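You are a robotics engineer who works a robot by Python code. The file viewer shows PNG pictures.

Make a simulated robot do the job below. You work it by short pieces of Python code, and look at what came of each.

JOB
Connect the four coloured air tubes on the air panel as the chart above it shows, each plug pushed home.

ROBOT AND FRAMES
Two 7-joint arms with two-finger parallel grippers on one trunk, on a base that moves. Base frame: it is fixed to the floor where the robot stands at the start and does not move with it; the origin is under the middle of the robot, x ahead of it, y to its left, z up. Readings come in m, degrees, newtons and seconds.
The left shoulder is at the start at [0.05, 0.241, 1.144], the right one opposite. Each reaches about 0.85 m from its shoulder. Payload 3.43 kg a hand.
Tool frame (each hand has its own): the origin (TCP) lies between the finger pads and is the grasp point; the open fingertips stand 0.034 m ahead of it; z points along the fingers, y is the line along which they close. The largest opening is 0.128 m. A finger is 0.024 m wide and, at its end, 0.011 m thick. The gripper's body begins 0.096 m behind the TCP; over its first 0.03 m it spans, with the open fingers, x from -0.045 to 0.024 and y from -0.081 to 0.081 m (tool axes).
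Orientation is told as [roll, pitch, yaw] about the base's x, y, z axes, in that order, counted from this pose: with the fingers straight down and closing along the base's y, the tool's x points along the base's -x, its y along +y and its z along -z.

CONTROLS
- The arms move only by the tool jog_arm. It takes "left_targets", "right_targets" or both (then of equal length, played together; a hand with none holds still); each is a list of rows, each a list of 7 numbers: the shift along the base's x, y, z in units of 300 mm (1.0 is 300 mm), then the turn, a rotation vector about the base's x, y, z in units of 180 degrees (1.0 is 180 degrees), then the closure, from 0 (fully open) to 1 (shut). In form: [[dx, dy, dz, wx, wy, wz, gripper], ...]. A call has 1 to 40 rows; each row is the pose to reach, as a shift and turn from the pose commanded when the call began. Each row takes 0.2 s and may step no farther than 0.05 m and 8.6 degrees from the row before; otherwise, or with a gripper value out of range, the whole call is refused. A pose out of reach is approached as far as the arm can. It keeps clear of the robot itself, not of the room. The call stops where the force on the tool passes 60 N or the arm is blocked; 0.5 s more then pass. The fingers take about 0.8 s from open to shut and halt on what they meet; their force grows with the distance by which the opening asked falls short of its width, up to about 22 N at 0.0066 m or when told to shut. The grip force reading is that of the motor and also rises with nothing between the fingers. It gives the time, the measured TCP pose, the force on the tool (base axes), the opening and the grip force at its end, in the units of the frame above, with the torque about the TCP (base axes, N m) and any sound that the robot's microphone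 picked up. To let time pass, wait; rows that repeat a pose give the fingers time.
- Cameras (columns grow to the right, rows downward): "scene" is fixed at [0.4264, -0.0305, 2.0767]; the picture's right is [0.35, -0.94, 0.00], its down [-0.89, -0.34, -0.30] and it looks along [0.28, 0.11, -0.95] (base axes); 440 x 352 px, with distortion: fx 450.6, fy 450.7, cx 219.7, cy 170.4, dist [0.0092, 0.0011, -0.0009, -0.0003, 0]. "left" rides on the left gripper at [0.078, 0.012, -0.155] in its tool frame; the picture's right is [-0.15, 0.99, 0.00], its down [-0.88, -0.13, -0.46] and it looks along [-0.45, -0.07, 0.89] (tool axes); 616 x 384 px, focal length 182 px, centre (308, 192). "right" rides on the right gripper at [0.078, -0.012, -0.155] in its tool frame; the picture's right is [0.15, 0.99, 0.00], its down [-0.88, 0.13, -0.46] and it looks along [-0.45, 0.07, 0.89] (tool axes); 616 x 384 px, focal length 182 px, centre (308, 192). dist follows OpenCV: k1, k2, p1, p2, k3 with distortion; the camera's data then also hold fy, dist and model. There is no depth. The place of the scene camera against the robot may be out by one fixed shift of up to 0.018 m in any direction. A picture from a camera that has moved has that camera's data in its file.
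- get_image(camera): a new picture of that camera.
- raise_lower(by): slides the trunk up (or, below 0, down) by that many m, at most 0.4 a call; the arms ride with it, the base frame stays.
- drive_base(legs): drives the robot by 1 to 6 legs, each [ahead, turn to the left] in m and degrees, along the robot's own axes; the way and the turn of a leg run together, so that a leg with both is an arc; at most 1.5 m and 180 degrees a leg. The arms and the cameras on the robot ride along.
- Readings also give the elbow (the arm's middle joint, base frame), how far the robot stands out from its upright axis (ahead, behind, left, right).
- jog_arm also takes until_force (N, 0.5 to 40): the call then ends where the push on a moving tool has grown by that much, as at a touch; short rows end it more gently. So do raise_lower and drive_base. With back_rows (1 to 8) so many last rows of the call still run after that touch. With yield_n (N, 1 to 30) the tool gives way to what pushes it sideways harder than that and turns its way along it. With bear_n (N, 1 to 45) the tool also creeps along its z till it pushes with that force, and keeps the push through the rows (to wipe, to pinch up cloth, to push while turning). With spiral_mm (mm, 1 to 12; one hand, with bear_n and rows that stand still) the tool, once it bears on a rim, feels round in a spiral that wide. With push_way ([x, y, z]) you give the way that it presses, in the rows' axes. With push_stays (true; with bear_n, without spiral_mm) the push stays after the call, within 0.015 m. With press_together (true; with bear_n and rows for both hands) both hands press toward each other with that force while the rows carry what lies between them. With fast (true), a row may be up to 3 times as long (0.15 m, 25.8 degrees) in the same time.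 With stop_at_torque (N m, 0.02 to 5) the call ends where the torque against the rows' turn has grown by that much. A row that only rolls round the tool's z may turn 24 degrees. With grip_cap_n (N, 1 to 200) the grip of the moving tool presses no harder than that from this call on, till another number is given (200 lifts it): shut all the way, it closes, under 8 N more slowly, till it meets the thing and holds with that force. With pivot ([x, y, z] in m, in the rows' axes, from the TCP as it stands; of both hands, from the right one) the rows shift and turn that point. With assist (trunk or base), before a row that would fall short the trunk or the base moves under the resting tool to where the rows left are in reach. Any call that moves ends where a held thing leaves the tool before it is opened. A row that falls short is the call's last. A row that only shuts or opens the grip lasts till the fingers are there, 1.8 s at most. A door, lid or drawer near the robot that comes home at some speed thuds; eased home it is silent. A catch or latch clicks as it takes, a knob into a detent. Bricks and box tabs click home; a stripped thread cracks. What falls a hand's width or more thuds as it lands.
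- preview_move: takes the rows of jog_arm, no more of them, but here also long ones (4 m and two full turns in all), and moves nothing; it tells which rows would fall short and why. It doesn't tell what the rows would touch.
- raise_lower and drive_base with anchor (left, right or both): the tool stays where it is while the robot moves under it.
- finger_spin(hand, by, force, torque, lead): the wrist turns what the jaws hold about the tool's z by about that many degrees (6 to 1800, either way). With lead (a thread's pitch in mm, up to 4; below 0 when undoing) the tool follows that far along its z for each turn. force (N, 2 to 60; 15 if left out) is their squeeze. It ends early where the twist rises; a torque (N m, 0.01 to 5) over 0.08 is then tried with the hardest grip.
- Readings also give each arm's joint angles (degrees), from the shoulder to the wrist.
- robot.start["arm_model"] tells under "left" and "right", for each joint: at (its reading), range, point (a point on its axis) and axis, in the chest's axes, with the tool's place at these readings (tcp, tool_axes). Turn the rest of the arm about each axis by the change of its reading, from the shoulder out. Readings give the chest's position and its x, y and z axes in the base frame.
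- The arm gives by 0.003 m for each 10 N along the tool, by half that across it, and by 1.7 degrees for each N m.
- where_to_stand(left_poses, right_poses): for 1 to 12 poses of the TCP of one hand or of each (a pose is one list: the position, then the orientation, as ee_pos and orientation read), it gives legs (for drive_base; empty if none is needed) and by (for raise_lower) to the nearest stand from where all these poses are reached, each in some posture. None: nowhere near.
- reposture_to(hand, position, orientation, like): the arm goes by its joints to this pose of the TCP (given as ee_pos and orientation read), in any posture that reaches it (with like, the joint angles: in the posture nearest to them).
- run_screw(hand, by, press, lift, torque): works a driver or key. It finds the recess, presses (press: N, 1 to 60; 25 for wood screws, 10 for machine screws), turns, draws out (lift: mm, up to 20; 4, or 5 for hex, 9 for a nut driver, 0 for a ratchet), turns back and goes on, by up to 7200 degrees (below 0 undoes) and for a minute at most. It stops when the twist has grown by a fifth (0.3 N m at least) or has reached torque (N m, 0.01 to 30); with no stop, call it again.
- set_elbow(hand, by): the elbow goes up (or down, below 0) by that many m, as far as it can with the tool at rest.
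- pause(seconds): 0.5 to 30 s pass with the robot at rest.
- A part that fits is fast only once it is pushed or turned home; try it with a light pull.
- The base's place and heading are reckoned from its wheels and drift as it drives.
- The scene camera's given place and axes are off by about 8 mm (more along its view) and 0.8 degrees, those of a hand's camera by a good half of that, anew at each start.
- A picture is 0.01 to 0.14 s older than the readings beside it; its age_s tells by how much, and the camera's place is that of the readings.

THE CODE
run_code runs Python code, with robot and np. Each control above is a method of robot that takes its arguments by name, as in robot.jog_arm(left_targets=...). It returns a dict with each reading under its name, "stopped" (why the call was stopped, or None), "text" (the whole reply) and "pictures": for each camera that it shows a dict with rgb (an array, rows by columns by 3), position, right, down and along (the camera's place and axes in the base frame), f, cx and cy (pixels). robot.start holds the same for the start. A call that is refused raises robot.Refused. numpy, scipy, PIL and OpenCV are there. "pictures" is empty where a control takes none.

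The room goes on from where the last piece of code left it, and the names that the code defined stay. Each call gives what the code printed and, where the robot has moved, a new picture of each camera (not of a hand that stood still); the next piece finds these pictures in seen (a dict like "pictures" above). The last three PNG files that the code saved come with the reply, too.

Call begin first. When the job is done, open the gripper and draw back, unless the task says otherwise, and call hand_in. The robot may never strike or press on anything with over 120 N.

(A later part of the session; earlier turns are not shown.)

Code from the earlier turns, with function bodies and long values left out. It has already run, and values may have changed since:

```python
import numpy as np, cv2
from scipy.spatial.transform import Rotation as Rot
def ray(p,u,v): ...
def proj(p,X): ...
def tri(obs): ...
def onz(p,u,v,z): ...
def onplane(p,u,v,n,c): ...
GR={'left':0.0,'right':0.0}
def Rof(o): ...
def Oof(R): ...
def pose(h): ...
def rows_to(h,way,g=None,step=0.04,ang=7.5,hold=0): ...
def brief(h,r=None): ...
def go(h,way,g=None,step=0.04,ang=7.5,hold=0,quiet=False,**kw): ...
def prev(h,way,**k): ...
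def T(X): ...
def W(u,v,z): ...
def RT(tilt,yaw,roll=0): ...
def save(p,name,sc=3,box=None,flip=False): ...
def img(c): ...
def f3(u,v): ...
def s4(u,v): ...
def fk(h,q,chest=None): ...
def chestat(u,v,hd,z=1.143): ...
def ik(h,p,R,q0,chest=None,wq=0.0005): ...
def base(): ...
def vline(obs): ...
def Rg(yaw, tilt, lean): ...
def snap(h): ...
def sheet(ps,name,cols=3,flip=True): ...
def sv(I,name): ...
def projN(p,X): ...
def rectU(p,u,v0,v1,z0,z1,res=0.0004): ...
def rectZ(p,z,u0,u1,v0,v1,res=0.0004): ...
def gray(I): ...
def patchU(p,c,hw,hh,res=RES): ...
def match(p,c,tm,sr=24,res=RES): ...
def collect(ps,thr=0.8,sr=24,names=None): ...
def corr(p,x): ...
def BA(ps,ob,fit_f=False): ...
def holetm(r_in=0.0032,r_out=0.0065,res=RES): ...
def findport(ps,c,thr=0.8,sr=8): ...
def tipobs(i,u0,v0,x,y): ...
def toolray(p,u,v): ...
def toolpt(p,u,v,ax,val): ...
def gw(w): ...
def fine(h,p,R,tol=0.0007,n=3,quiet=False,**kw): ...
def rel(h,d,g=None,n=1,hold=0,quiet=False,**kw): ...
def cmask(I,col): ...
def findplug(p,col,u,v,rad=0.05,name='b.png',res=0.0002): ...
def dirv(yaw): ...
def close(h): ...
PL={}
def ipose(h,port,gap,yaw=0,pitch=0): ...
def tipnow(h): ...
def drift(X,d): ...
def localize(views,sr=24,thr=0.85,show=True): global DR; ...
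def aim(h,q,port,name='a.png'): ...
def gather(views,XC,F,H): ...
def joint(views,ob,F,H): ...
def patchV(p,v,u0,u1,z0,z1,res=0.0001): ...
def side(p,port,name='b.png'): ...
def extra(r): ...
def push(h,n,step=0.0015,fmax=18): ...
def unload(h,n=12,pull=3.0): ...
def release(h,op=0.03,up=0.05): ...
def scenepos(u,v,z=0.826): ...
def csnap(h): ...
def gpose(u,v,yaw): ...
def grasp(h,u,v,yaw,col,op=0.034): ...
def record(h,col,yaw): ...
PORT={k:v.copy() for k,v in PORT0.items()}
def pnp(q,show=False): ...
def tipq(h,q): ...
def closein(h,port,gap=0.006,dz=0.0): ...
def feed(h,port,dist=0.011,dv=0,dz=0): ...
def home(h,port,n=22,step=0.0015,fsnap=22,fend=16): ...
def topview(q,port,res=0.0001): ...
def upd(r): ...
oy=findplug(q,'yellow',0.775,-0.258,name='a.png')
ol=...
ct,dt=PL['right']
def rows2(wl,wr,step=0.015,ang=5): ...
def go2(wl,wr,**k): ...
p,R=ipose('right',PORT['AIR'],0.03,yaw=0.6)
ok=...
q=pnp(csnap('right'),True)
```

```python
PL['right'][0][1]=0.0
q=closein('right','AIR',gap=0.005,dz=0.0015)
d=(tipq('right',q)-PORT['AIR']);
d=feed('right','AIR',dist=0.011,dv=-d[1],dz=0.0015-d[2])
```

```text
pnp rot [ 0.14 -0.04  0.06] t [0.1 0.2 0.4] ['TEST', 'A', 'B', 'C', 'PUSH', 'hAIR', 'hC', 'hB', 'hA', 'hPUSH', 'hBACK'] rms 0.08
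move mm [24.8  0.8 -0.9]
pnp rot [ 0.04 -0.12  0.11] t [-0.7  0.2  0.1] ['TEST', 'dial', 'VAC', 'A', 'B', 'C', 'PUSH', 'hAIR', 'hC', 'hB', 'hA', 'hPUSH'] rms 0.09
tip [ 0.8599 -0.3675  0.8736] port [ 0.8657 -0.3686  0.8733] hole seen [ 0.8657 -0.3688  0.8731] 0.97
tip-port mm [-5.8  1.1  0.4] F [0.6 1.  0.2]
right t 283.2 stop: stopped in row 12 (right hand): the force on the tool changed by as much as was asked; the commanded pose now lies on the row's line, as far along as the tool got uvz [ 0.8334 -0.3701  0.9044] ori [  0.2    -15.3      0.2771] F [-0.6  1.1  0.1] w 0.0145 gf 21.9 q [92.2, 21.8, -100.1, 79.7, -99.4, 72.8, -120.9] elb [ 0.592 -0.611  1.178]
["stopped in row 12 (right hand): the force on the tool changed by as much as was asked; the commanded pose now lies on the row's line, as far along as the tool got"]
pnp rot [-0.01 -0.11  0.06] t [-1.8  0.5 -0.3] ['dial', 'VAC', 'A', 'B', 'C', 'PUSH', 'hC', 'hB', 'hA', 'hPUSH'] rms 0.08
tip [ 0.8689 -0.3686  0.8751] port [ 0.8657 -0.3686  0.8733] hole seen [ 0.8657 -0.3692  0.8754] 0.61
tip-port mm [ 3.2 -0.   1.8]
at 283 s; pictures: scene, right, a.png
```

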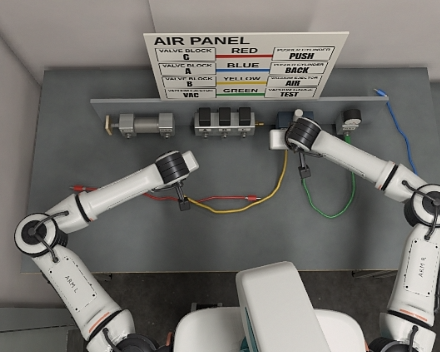

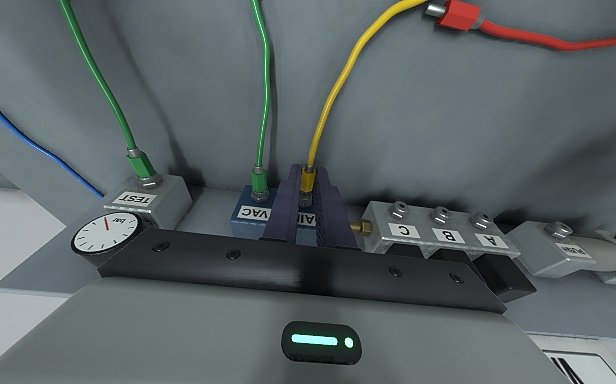

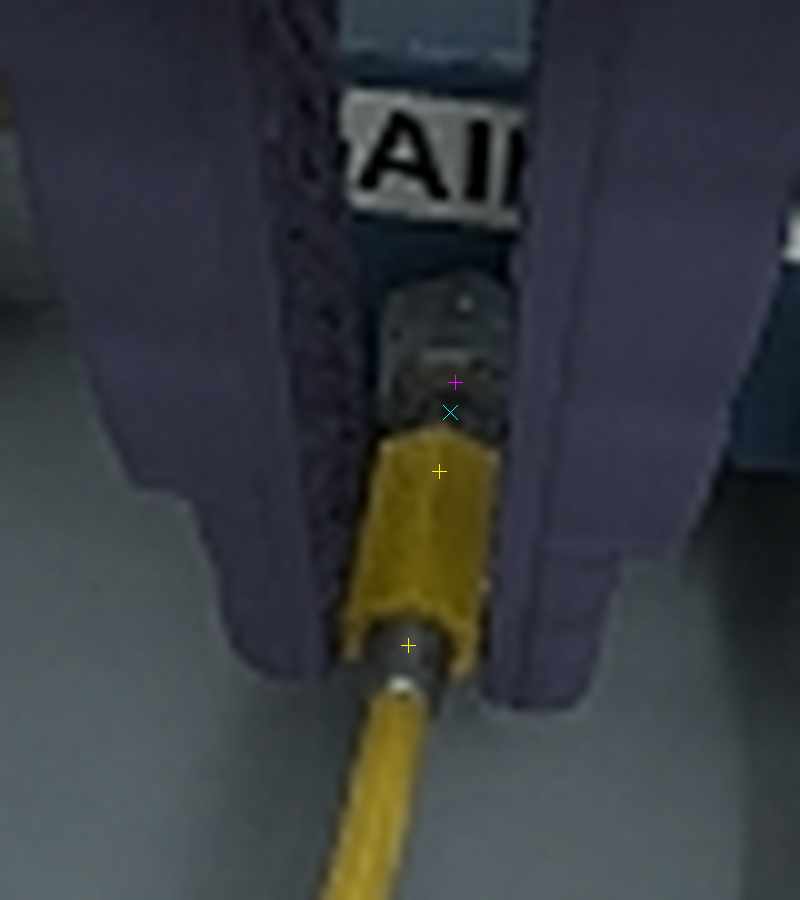

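```python
sn=home('right','AIR')
if sn:
    unload('right');release('right',op=0.03)
    q=pnp(csnap('right'));sv(np.hstack([topview(q,'AIR'),topview(q,'VAC'),topview(q,'TEST')]),'b.png')
```

```text
0 tip-port [ 2.8 -1.1  1.4] F [-4.6 -0.3  0.4] w 0.0145 []
1 tip-port [ 4.7 -1.2  1.4] F [-3.2 -0.   2. ] w 0.0145 []
2 tip-port [ 6.7 -1.8  2.4] F [-4.  -0.9  1.6] w 0.0145 []
3 tip-port [ 7.1 -1.7  2.4] F [-5.4 -0.8  2.8] w 0.0145 []
4 tip-port [ 7.3 -0.9  1.3] F [-7.8 -2.2  0.3] w 0.0145 []
5 tip-port [ 7.9 -1.5  1.2] F [-10.3  -2.6   2. ] w 0.0145 []
6 tip-port [ 8.3 -1.4  1.2] F [-11.7  -3.2   2.8] w 0.0145 []
7 tip-port [ 9.  -0.8  1.1] F [-13.7  -2.9   2.4] w 0.0145 []
8 tip-port [12.3 -1.1  1. ] F [-10.1  -2.3   2. ] w 0.0145 ['heard: snap']
9 tip-port [12.5 -1.3  1. ] F [-12.5  -1.9   3.3] w 0.0145 []
10 tip-port [12.4 -1.1  0.9] F [-14.9  -3.9   5.6] w 0.0145 []
11 tip-port [12.9 -1.9  2.2] F [-19.2  -4.    2.4] w 0.0145 []
tip [ 0.8784 -0.3686  0.875 ] port [ 0.8657 -0.3686  0.8733] hole seen None 0
snap True tip-port mm [12.7 -0.   1.7]
 back 0 tip [ 0.8785 -0.3706  0.8754] F [-13.2  -3.6   3. ] []
 back 1 tip [ 0.8786 -0.3705  0.8755] F [-6.9 -2.4  2.7] []
 back 2 tip [ 0.8792 -0.3702  0.8753] F [-0.9 -2.1  2. ] []
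 back 3 tip [ 0.8791 -0.3702  0.8752] F [ 2.4 -2.   1.9] []
 back 4 tip [ 0.8792 -0.3702  0.8753] F [ 3.4 -0.8  2.2] []
right t 297.0 stop: None uvz [ 0.8427 -0.368   0.9036] ori [  0.2    -14.9      0.1771] F [-0.9  0.   0.4] w 0.0298 gf 0.1 q [91.8, 20.2, -99.7, 76.0, -98.6, 73.1, -123.0] elb [ 0.593 -0.6    1.173]
[]
right t 298.8 stop: None uvz [ 0.832  -0.3667  0.9529] ori [  0.1    -15.       0.2771] F [-0.2 -0.3  0.1] w 0.0298 gf 0.0 q [96.5, 21.9, -97.4, 80.2, -95.8, 78.0, -121.8] elb [ 0.591 -0.61   1.2  ]
[]
at 299 s; pictures: scene, right, a.png, b.png
```

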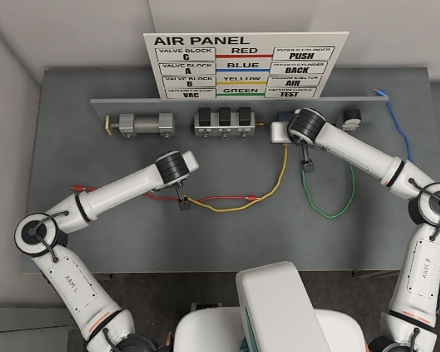

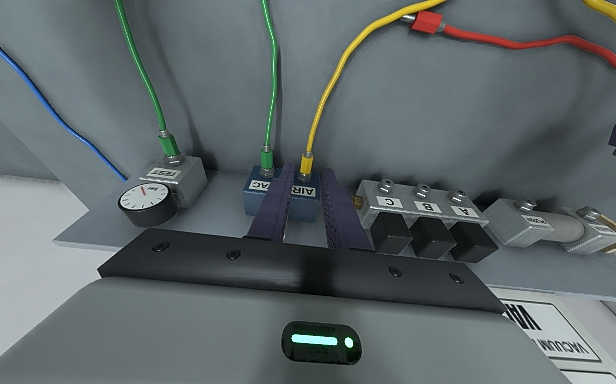

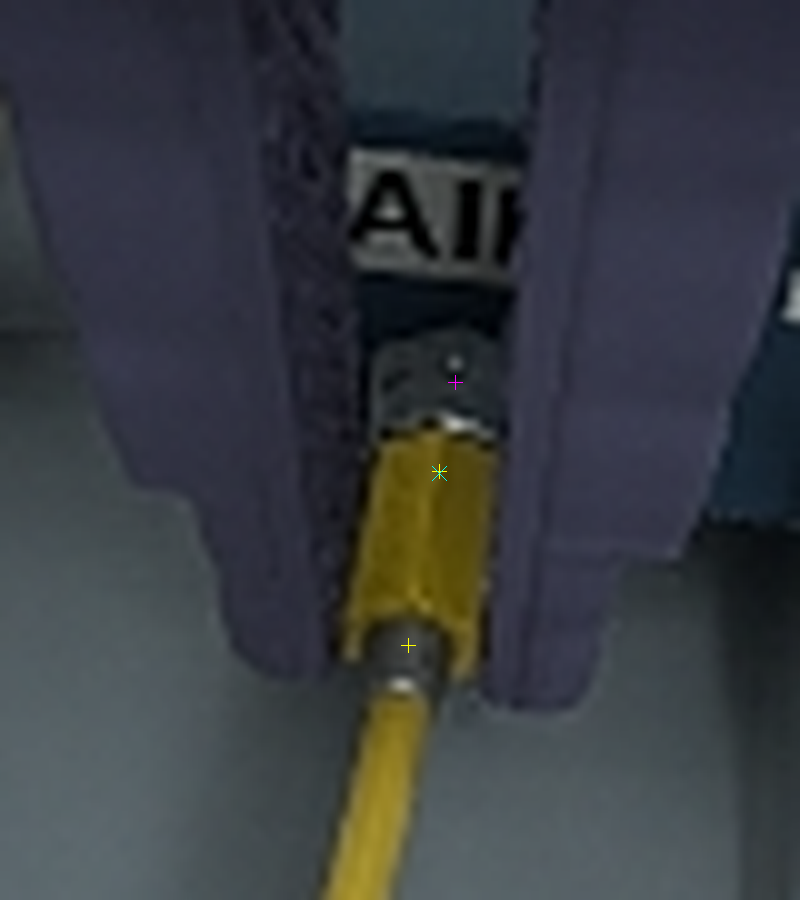

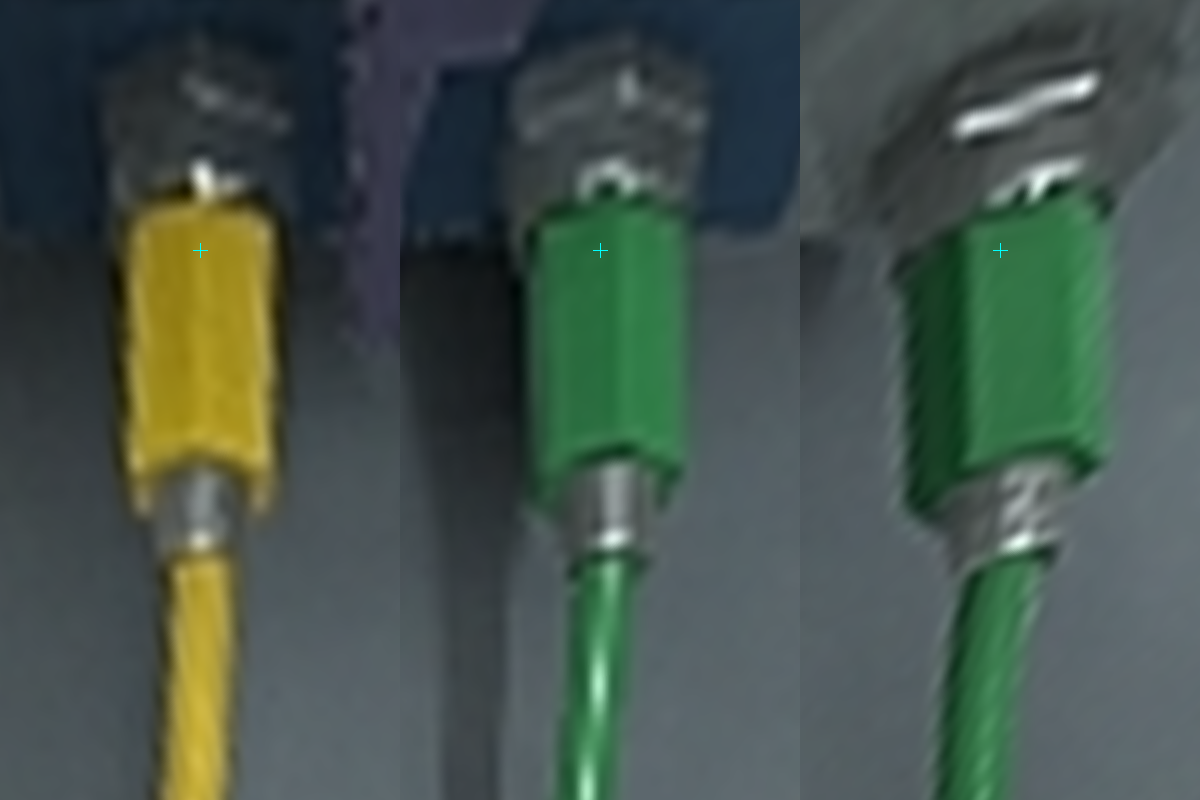

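```python
go('right',[(W(0.79,-0.40,0.99),RT(18,0)),(W(0.73,-0.47,1.0),RT(25,-10))],step=0.025,g=gw(0.04))
p,R=ipose('left',PORT['B'],0.03,yaw=0.6)
w=[(W(0.75,-0.13,0.915),RT(15,15)),(p,R)]
r=prev('left',w,step=0.01,ang=3)
if 'every row' in r['text']:
    go('left',w,step=0.01,ang=3,hold=2)
    q=pnp(csnap('left'),True);aim('left',q,'B')
```

```text
right t 300.7 stop: None uvz [ 0.7304 -0.4714  1.003 ] ori [  0.6    -25.3     -9.8229] F [ 0.1 -0.3 -0.3] w 0.0398 gf 0.0 q [104.5, 49.0, -97.2, 120.1, -104.9, 83.7, -98.9] elb [ 0.506 -0.73   1.22 ]
every row is in reach
left t 304.7 stop: None uvz [ 0.7973 -0.1964  0.9045] ori [ -0.1    -15.2      0.6771] F [-1.2  0.2 -0.2] w 0.0149 gf 22.5 q [85.3, 22.5, -90.2, 88.4, -108.4, 82.2, -111.2] elb [0.599 0.067 1.145]
pnp rot [-0.02  0.04  0.01] t [-1.3  1.6  0.9] ['TEST', 'VAC', 'AIR', 'PUSH', 'BACK', 'hA', 'hPUSH', 'hBACK'] rms 0.06
tip [ 0.8352 -0.1957  0.8733] port [ 0.8637 -0.195   0.8735] hole seen [ 0.8637 -0.1954  0.8734] 0.79
at 305 s; pictures: scene, right, left, a.png
```

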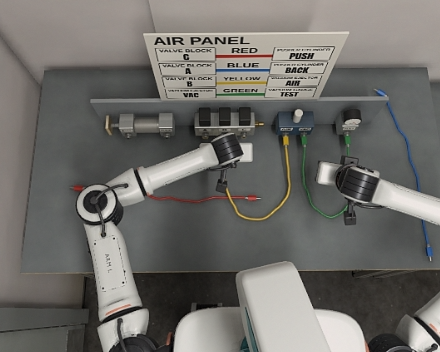

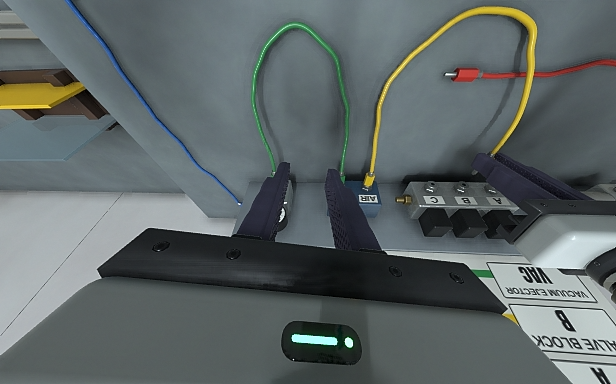

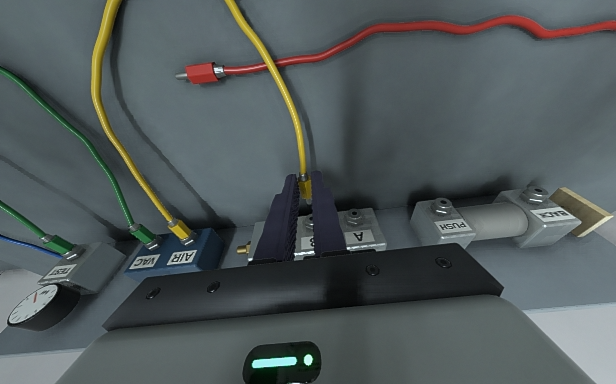

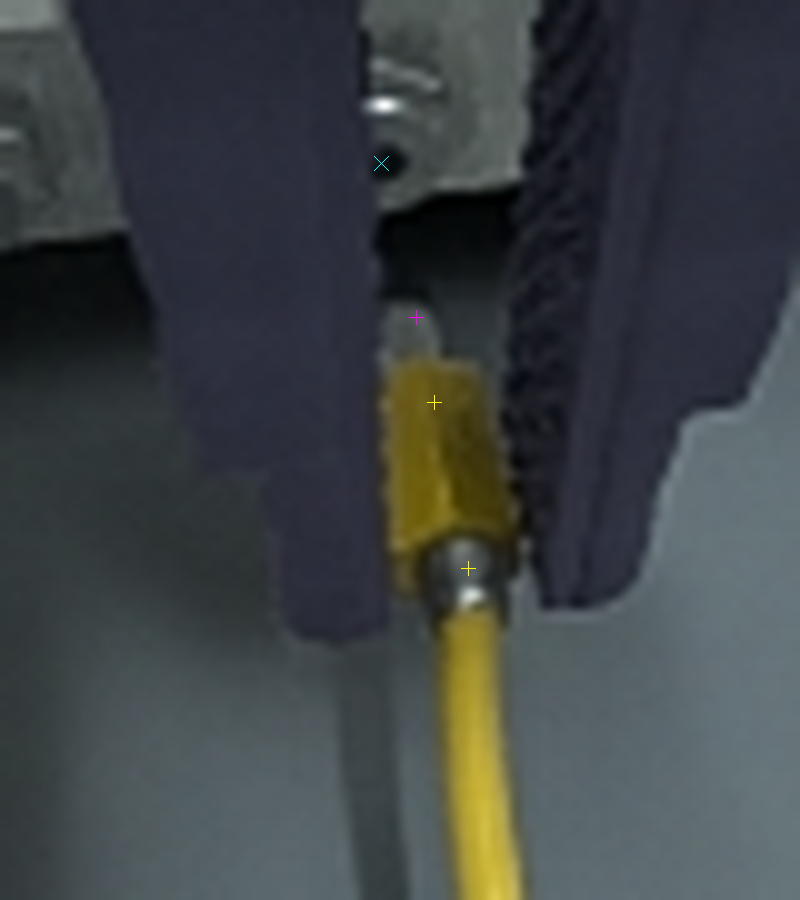

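```python
PL['left'][0][1]=0.0009
def insert(h,port,dz=0.0016,op=0.03):
    q=closein(h,port,gap=0.005,dz=dz)
    d=(tipq(h,q)-PORT[port])
    d=feed(h,port,dist=0.011,dv=-d[1],dz=dz-d[2])
    if d[0]<0.0022: print('NOT ENTERED');return False
    sn=home(h,port)
    if sn: unload(h);release(h,op=op)
    return sn
sn=insert('left','B')
if sn:
    q=pnp(csnap('left'));sv(np.hstack([topview(q,'B'),topview(q,'AIR'),topview(q,'VAC')]),'b.png')
```

```text
pnp rot [-0.01  0.04  0.01] t [-1.3  1.6  0.9] ['TEST', 'VAC', 'AIR', 'PUSH', 'BACK', 'hA', 'hPUSH', 'hBACK'] rms 0.06
move mm [23.5  0.3  1.8]
pnp rot [0.02 0.08 0.09] t [-0.   1.3 -1.1] ['TEST', 'VAC', 'AIR', 'A', 'PUSH', 'BACK', 'hC', 'hA', 'hPUSH', 'hBACK'] rms 0.06
tip [ 0.8579 -0.1949  0.8753] port [ 0.8637 -0.195   0.8735] hole seen [ 0.8637 -0.195   0.8744] 0.84
tip-port mm [-5.8  0.1  1.8] F [0.  0.9 0.1]
left t 309.5 stop: None uvz [ 0.8299 -0.1972  0.9063] ori [ -0.1    -14.8      0.4771] F [-5.2 -1.   0.6] w 0.0149 gf 21.9 q [85.6, 19.4, -89.7, 79.1, -106.9, 80.9, -117.6] elb [0.608 0.058 1.144]
[]
pnp rot [-0.02  0.09 -0.04] t [-0.8  0.7  0.8] ['TEST', 'VAC', 'AIR', 'PUSH', 'BACK', 'hC', 'hA', 'hPUSH', 'hBACK'] rms 0.1
tip [ 0.8663 -0.1954  0.8752] port [ 0.8637 -0.195   0.8735] hole seen None 0
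tip-port mm [ 2.7 -0.4  1.8]
0 tip-port [ 5.2 -0.4  0.8] F [-2.6 -1.7 -0.4] w 0.0149 []
1 tip-port [ 5.2 -0.6  1.2] F [-5.   0.4  2.6] w 0.0149 []
2 tip-port [ 6.5 -0.7  2.9] F [-6.9 -0.4  2.4] w 0.0149 []
3 tip-port [8.1 0.4 1. ] F [-9.4  0.5  2.2] w 0.0149 []
4 tip-port [ 7.8 -0.4  1.1] F [-10.7   0.4   2.4] w 0.0149 []
5 tip-port [ 8.1 -1.   1.2] F [-12.5  -0.1   2.2] w 0.0149 []
6 tip-port [ 9.9 -0.4  1.7] F [-10.2  -0.6   1.7] w 0.0149 ['heard: snap']
7 tip-port [11.6 -0.8  0.4] F [-12.3   0.7   3.8] w 0.0149 []
8 tip-port [11.6 -0.9  0.3] F [-14.1   0.1   2.5] w 0.0149 []
9 tip-port [11.7 -0.8  0.1] F [-17.    1.1   1.9] w 0.0149 []
tip [ 0.8758 -0.1952  0.8746] port [ 0.8637 -0.195   0.8735] hole seen None 0
snap True tip-port mm [12.1 -0.3  1.1]
 back 0 tip [ 0.8754 -0.1958  0.8736] F [-10.6  -0.9   0.6] []
 back 1 tip [ 0.8755 -0.1958  0.8738] F [-5.  -2.8  0.4] []
 back 2 tip [ 0.8754 -0.1958  0.8737] F [-3.8 -1.3 -0.2] []
 back 3 tip [ 0.8753 -0.1957  0.8737] F [-1.5 -3.7 -0.1] []
 back 4 tip [ 0.8753 -0.1958  0.8738] F [ 2.7 -2.7 -0.4] []
 back 5 tip [ 0.874  -0.1935  0.8746] F [ 4.  -2.1 -0.4] []
left t 322.6 stop: None uvz [ 0.8392 -0.1947  0.9065] ori [ -0.3    -15.2      0.6771] F [-0.3  0.6  0.1] w 0.0298 gf 0.2 q [85.6, 18.8, -89.6, 76.7, -107.0, 80.2, -119.2] elb [0.606 0.051 1.145]
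[]
left t 324.3 stop: None uvz [ 0.8281 -0.1942  0.9542] ori [ -0.3    -15.2      0.6771] F [0.9 0.1 0.4] w 0.0298 gf 0.0 q [90.0, 20.3, -87.3, 80.8, -103.8, 85.3, -117.8] elb [0.605 0.058 1.171]
[]
at 324 s; pictures: scene, left, a.png, b.png
```

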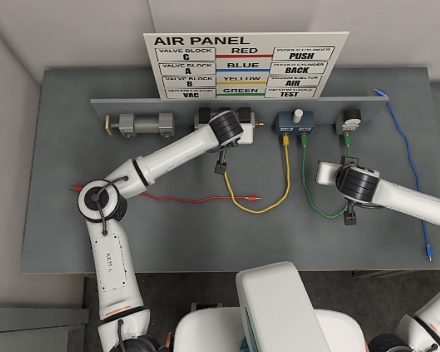

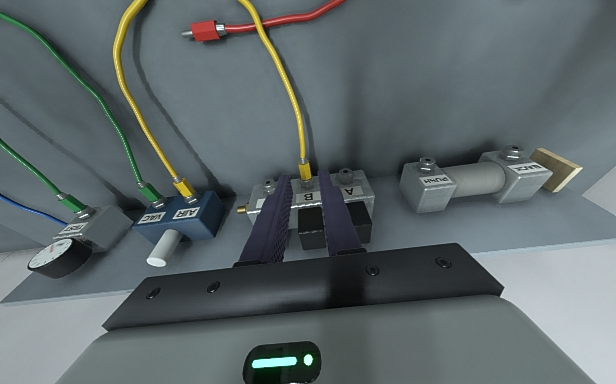

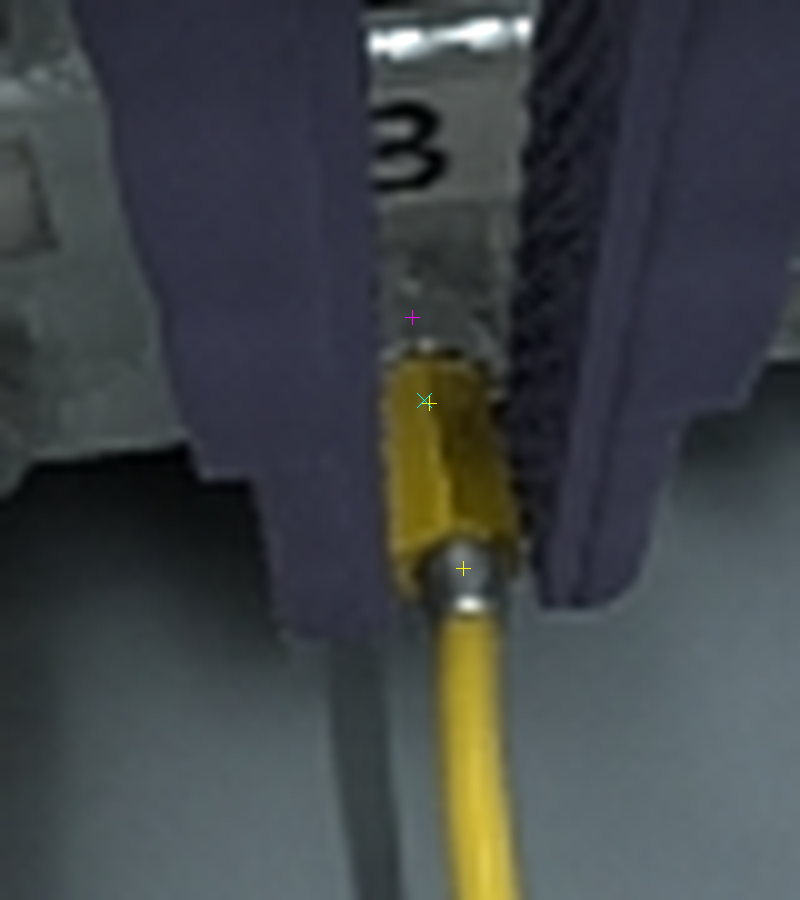

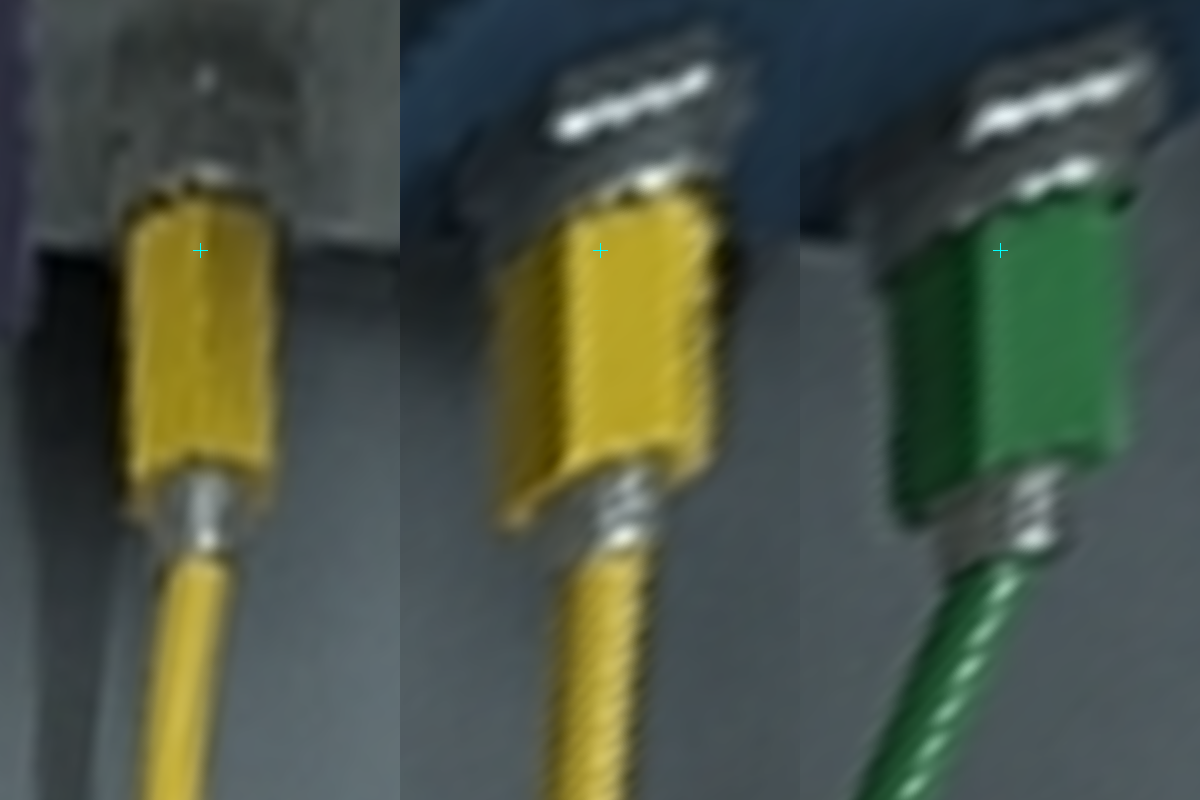

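```python
go('left',[(W(0.79,-0.15,0.99),RT(18,5)),(W(0.72,0.10,1.0),RT(20,55))],step=0.025,g=gw(0.04))
c=scenepos(252,198);print(c)
w=[(W(0.71,-0.36,0.97),RT(18,-50)),(W(c[0],c[1]-0.005,0.92),RT(15,-92))]
r=prev('right',w)
if 'every row' in r['text']:
    go('right',w,g=gw(0.034),step=0.02,hold=2)
    q=csnap('right');o=findplug(q,'red',c[0],c[1]);sv(rectZ(q,0.83,0.80,0.60,-0.15,-0.40,0.0003),'a.png')
```

```text
left t 327.6 stop: None uvz [0.7192 0.1006 0.9998] ori [  0.     -19.7     54.8771] F [ 0.7 -0.3 -0.3] w 0.0396 gf 0.1 q [93.6, 64.4, -84.2, 111.6, -104.7, 101.9, -80.0] elb [0.459 0.245 1.182]
[ 0.698 -0.276  0.826]
every row is in reach
right t 330.4 stop: None uvz [ 0.6986 -0.2816  0.9185] ori [ -0.1    -14.9    -92.4229] F [0.7 0.1 0.1] w 0.0338 gf 0.1 q [92.6, 2.4, -97.3, 79.5, -89.2, 98.1, -11.9] elb [ 0.609 -0.505  1.179]
red u,v,yaw(mod180),len,wid (np.float64(0.699), np.float64(-0.2752), -92.4, 0.0251, 0.0147)
at 330 s; pictures: scene, right, left, b.png, a.png
```

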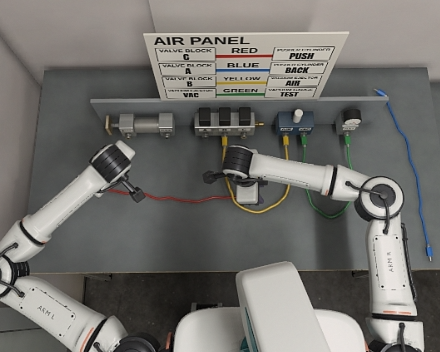

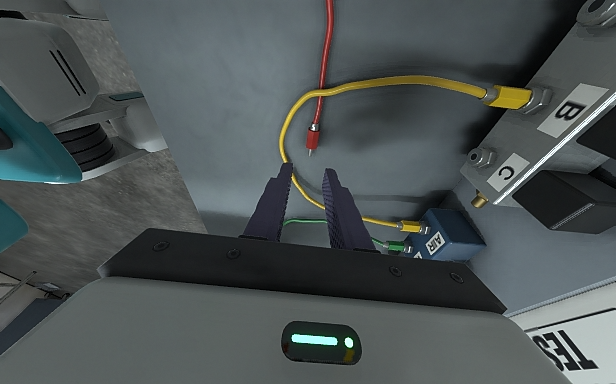

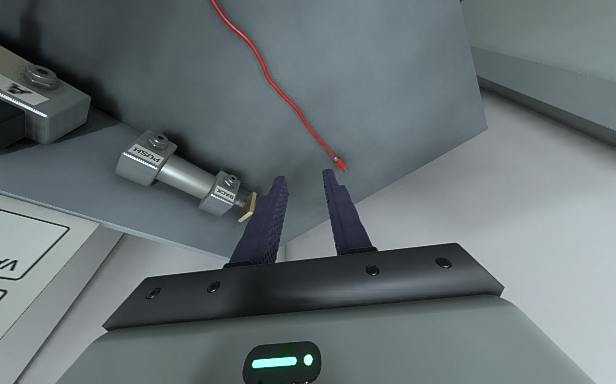

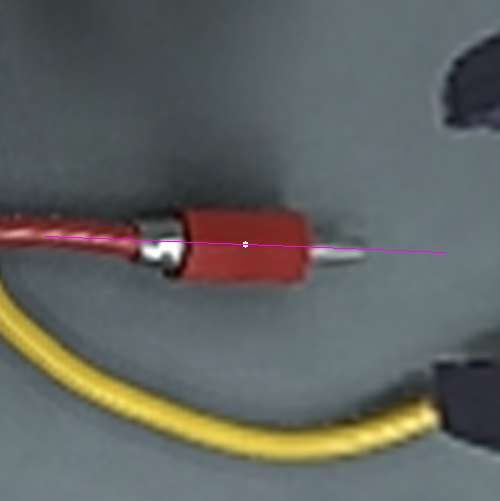

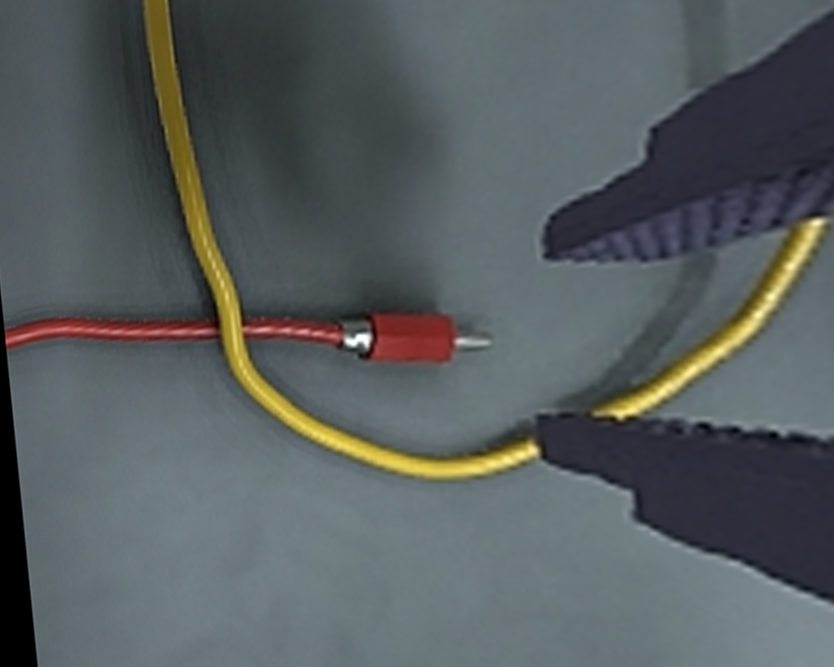

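```python
q=grasp('right',o[0]+0.0005,o[1],-92.5,'red',op=0.025);save(q,'a.png',6,(220,90,400,260),flip=True)
```

```text
right t 334.3 stop: None uvz [ 0.6997 -0.26    0.8585] ori [  0.     -14.9    -92.3229] F [0.9 0.6 0.2] w 0.0248 gf 0.0 q [86.7, -2.6, -101.2, 72.8, -93.2, 93.1, -12.7] elb [ 0.607 -0.478  1.146]
err mm [-0.4  0.8  1.5]
red u,v,yaw(mod180),len,wid (np.float64(0.7004), np.float64(-0.2771), 90.0, 0.0262, 0.0156)
detected centre in tool [-0.0079  0.0006  0.0367]
at 334 s; pictures: scene, right, b.png, a.png
```

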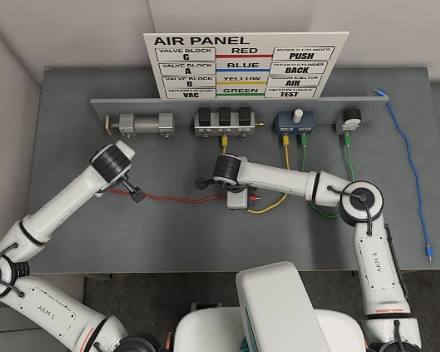

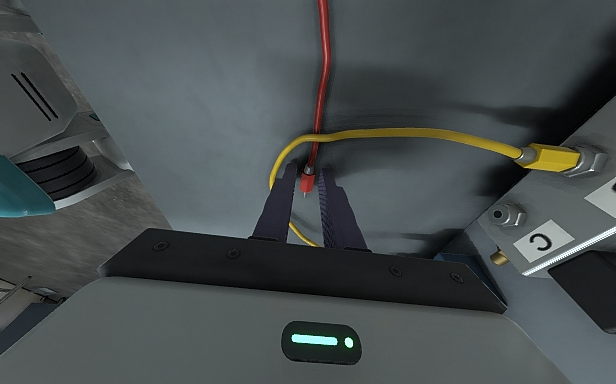

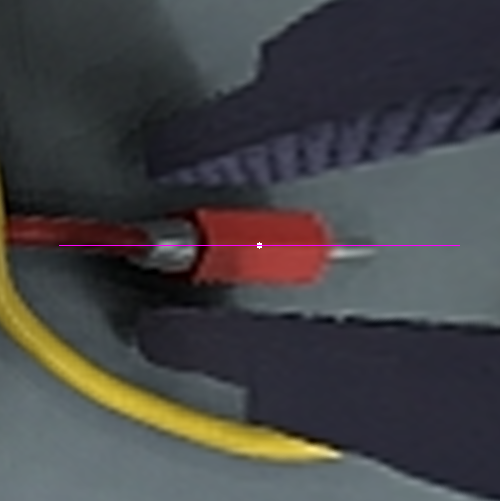

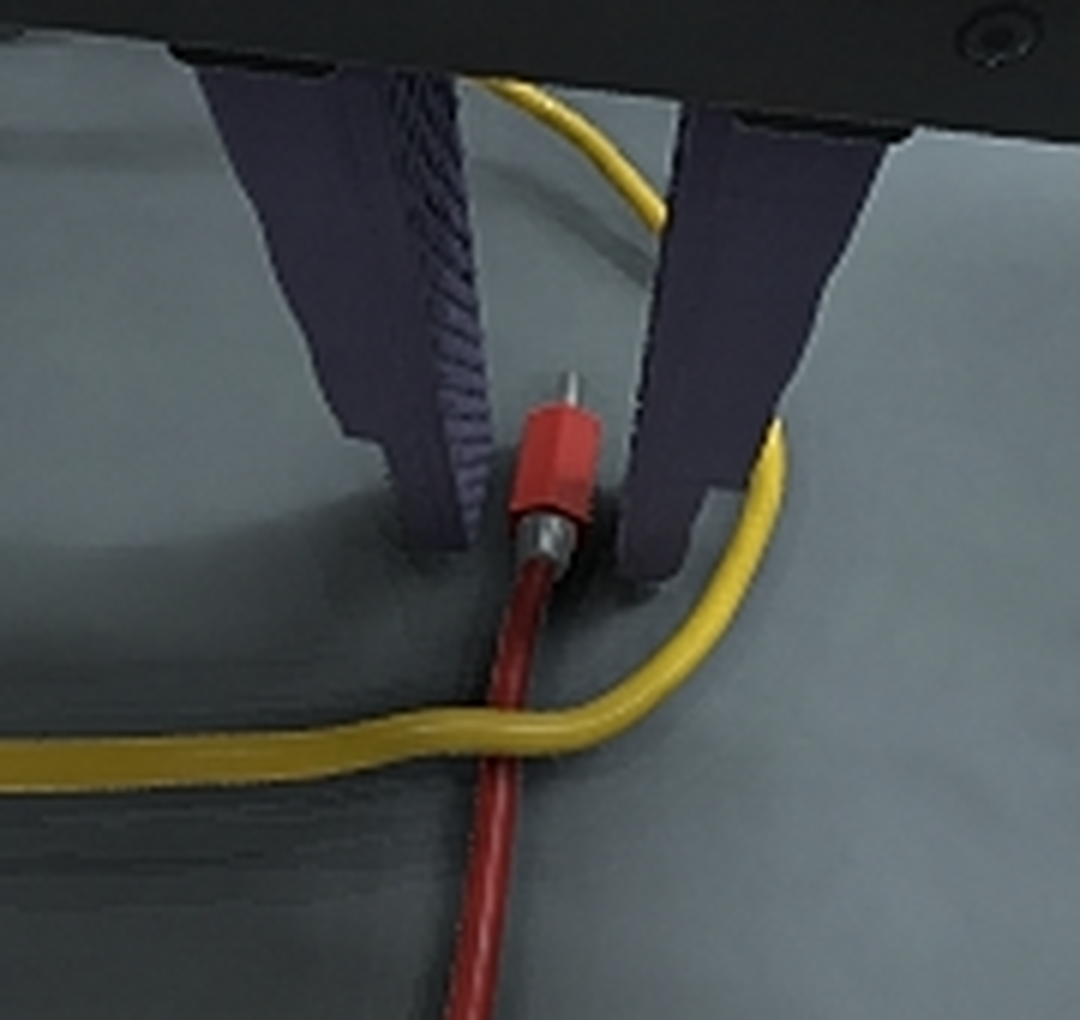

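```python
rel('right',W(0,-0.0015,0),hold=1,quiet=True)
r=rel('right',W(0,0,-0.004),n=4,until_force=2.5)
rel('right',W(0,0,0.0005),hold=1,quiet=True)
q=close('right');record('right','red',-92.5)
a,B=pose('right')
p,R=ipose('right',PORT['C'],0.03,yaw=0.6)
w=[(a+W(0.002,-0.003,0.012),B),(W(0.735,-0.285,0.88),RT(15,-55)),(W(0.775,-0.265,0.895),RT(15,-15)),(p,R)]
r=prev('right',w,step=0.008,ang=4)
if 'every row' in r['text']:
    go('right',w,step=0.008,ang=4,hold=2)
    q=pnp(csnap('right'),True);aim('right',q,'C')
```

```text
right t 336.2 stop: stopped in row 4 (right hand): the force on the tool changed by as much as was asked; the commanded pose now lies on the row's line, as far along as the tool got uvz [ 0.6999 -0.2613  0.8563] ori [  0.     -14.9    -92.3229] F [ 0.3 -0.2  0. ] w 0.0248 gf 0.1 q [86.5, -2.5, -101.3, 72.9, -93.4, 92.8, -12.7] elb [ 0.606 -0.479  1.147]
right t 338.3 stop: None uvz [ 0.7    -0.2613  0.8562] ori [  0.     -14.9    -92.3229] F [0.5 0.5 0. ] w 0.0147 gf 21.7 q [86.5, -2.5, -101.3, 72.9, -93.4, 92.8, -12.7] elb [ 0.606 -0.479  1.147]
red u,v,yaw(mod180),len,wid (np.float64(0.7004), np.float64(-0.2764), -92.7, 0.027, 0.0154)
detected centre in tool [-0.0069  0.0001  0.0326]
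(array([-0.0026,  0.0001,  0.0314]), array([-0.9659,  0.    ,  0.2588]))
every row is in reach
right t 344.0 stop: None uvz [ 0.7981 -0.2482  0.9036] ori [ -0.1    -15.3      0.5771] F [-0.3  0.  -1.3] w 0.0147 gf 22.5 q [92.6, 4.7, -100.6, 74.7, -99.3, 75.5, -109.0] elb [ 0.612 -0.518  1.177]
pnp rot [0.02 0.   0.13] t [0.5 1.3 0.8] ['TEST', 'VAC', 'AIR', 'A', 'PUSH', 'BACK', 'hC', 'hA', 'hPUSH', 'hBACK'] rms 0.07
tip [ 0.8343 -0.2479  0.8752] port [ 0.8643 -0.2499  0.8734] hole seen [ 0.8643 -0.2498  0.8733] 0.86
at 344 s; pictures: scene, right, c.png, b.png, a.png
```

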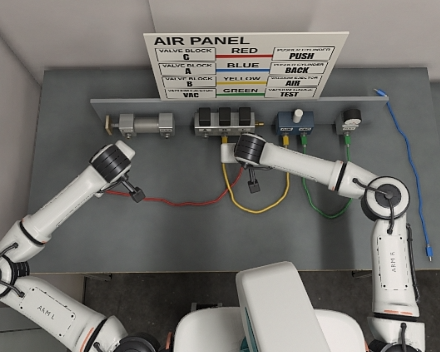

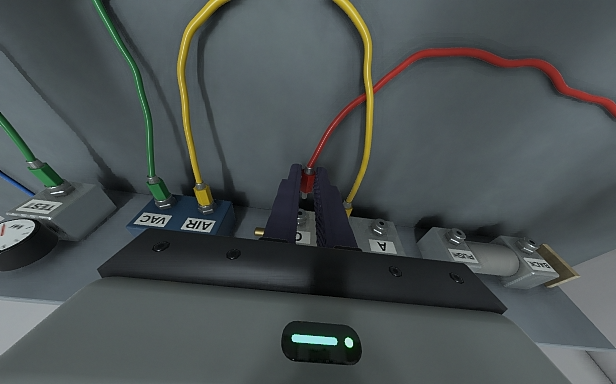

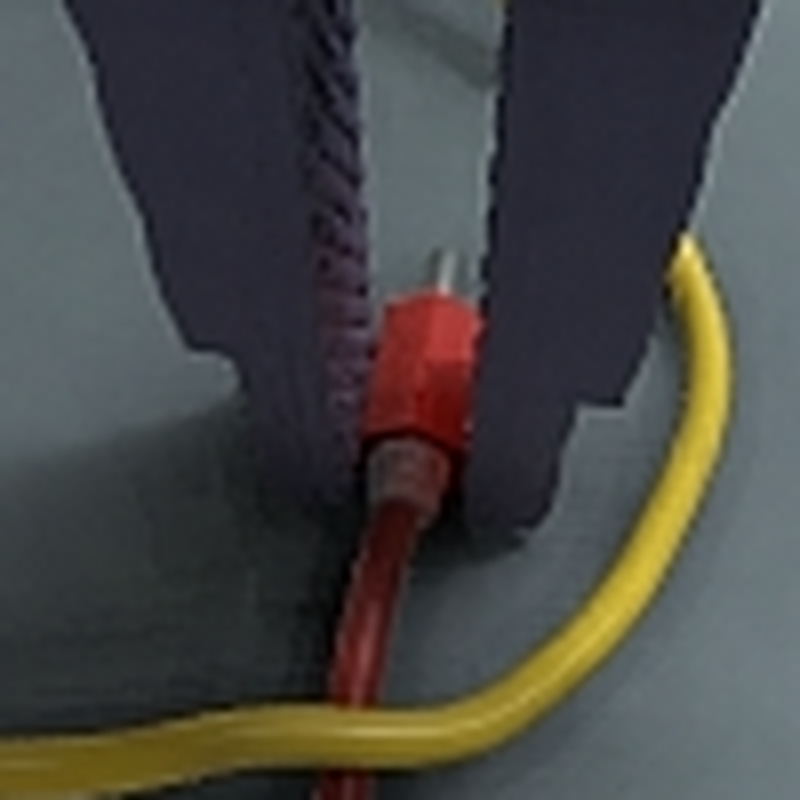

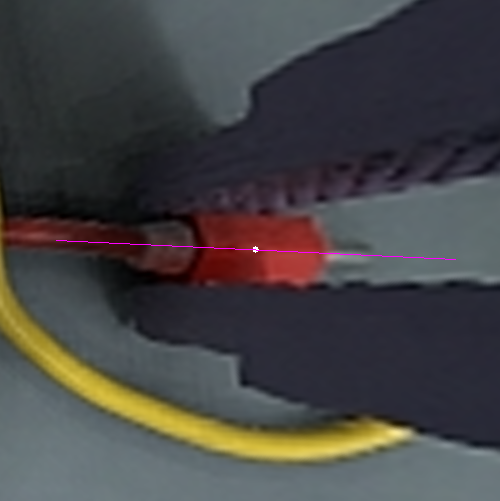

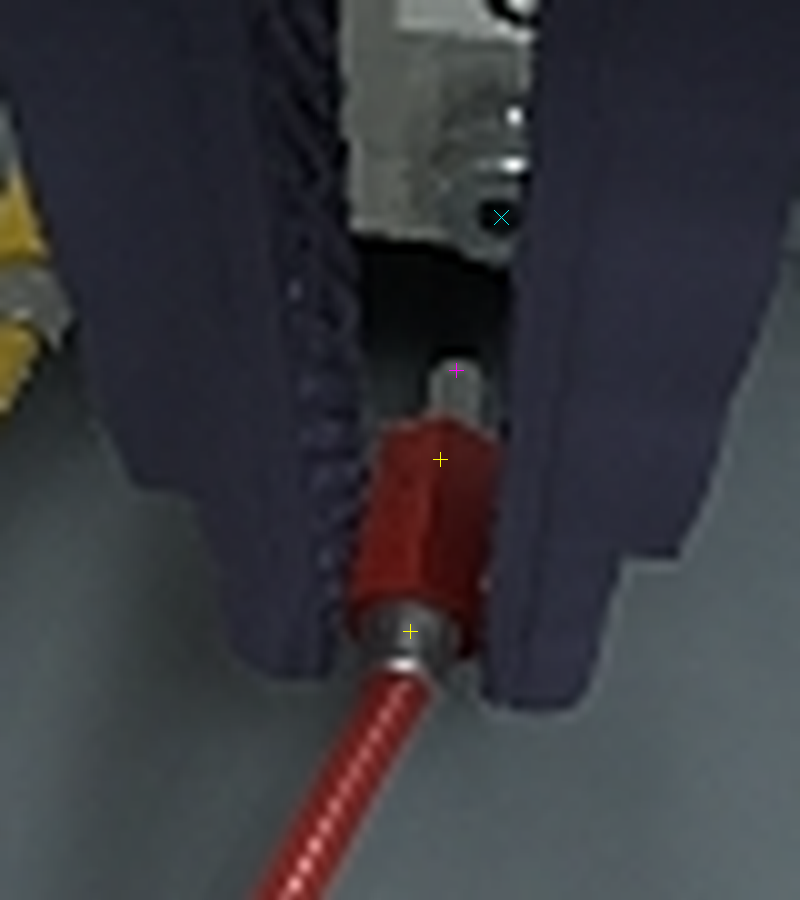

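```python
sn=insert('right','C',op=0.028)
if sn:
    q=pnp(csnap('right'));sv(np.hstack([topview(q,'B'),topview(q,'C'),topview(q,'AIR')]),'b.png')
```

```text
pnp rot [0.02 0.01 0.12] t [0.5 1.3 0.8] ['TEST', 'VAC', 'AIR', 'A', 'PUSH', 'BACK', 'hA', 'hPUSH', 'hBACK'] rms 0.07
move mm [25.  -2.  -0.1]
pnp rot [0.03 0.08 0.16] t [-0.6  1.  -1.3] ['VAC', 'AIR', 'A', 'PUSH', 'BACK', 'hA', 'hPUSH', 'hBACK'] rms 0.07
tip [ 0.8599 -0.25    0.8756] port [ 0.8643 -0.2499  0.8734] hole seen [ 0.8643 -0.2497  0.8746] 0.75
tip-port mm [-4.4 -0.1  2.1] F [-0.1  0.5  0.8]
right t 350.3 stop: stopped in row 11 (right hand): the force on the tool changed by as much as was asked; the commanded pose now lies on the row's line, as far along as the tool got uvz [ 0.8316 -0.2505  0.9041] ori [  0.     -15.3      0.4771] F [-1.4  0.4  2.3] w 0.0147 gf 22.4 q [91.5, 1.9, -100.0, 64.6, -98.1, 74.5, -116.4] elb [ 0.607 -0.504  1.169]
["stopped in row 11 (right hand): the force on the tool changed by as much as was asked; the commanded pose now lies on the row's line, as far along as the tool got"]
pnp rot [0.1  0.05 0.07] t [ 0.7  0.8 -0.1] ['VAC', 'AIR', 'A', 'PUSH', 'BACK', 'hA', 'hPUSH', 'hBACK'] rms 0.07
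tip [ 0.8678 -0.2495  0.8748] port [ 0.8643 -0.2499  0.8734] hole seen None 0
tip-port mm [3.5 0.3 1.4]
0 tip-port [ 4.1 -0.2  1.3] F [-1.8  1.   2.8] w 0.0147 []
1 tip-port [ 5.  -1.4  0.3] F [-2.8 -0.1  2.6] w 0.0147 []
2 tip-port [ 5.4 -1.5  1.7] F [-3.6 -0.8  3.1] w 0.0147 []
3 tip-port [ 7.3 -1.1 -0. ] F [-5.7  0.4  2.9] w 0.0147 []
4 tip-port [ 7.3 -1.4  0.9] F [-6.7  0.5  3.4] w 0.0147 []
5 tip-port [ 7.3 -0.9  0.7] F [-10.9  -0.5   3.2] w 0.0147 []
6 tip-port [ 7.8 -1.   0.7] F [-11.    0.4   4.3] w 0.0147 []
7 tip-port [ 9.5 -1.1 -0.3] F [-14.   -2.    5.3] w 0.0147 []
8 tip-port [12.1 -1.   0.6] F [-10.2  -0.    4. ] w 0.0147 ['heard: snap']
9 tip-port [11.9 -0.6  1. ] F [-11.9  -2.    5.6] w 0.0147 []
10 tip-port [11.8 -0.7  0.9] F [-14.7  -2.7   5.1] w 0.0147 []
11 tip-port [11.9 -0.5  0.8] F [-18.2  -3.7   4.2] w 0.0147 []
tip [ 0.8774 -0.2494  0.8744] port [ 0.8643 -0.2499  0.8734] hole seen None 0
snap True tip-port mm [13.1  0.5  1. ]
 back 0 tip [ 0.8762 -0.2506  0.8742] F [-12.4  -2.    4. ] []
 back 1 tip [ 0.8762 -0.2504  0.8742] F [-6.   1.   2.4] []
 back 2 tip [ 0.8762 -0.2505  0.8744] F [-1.1  2.4  2.4] []
 back 3 tip [ 0.8772 -0.2505  0.875 ] F [2.3 3.2 2.3] []
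 back 4 tip [ 0.8773 -0.2503  0.8751] F [3.7 2.2 2. ] []
right t 364.2 stop: None uvz [ 0.8405 -0.2511  0.9043] ori [  0.2    -15.4      0.5771] F [-0.6 -0.4 -0.2] w 0.0276 gf 0.1 q [91.2, 1.1, -99.8, 61.7, -97.8, 74.1, -118.5] elb [ 0.607 -0.499  1.173]
[]
right t 365.9 stop: None uvz [ 0.8287 -0.2519  0.9522] ori [ -0.1    -15.2      0.6771] F [-0.4 -0.2  0. ] w 0.0276 gf 0.2 q [96.0, 2.7, -97.3, 65.9, -95.2, 78.9, -117.2] elb [ 0.606 -0.507  1.192]
[]
at 366 s; pictures: scene, right, a.png, b.png
```

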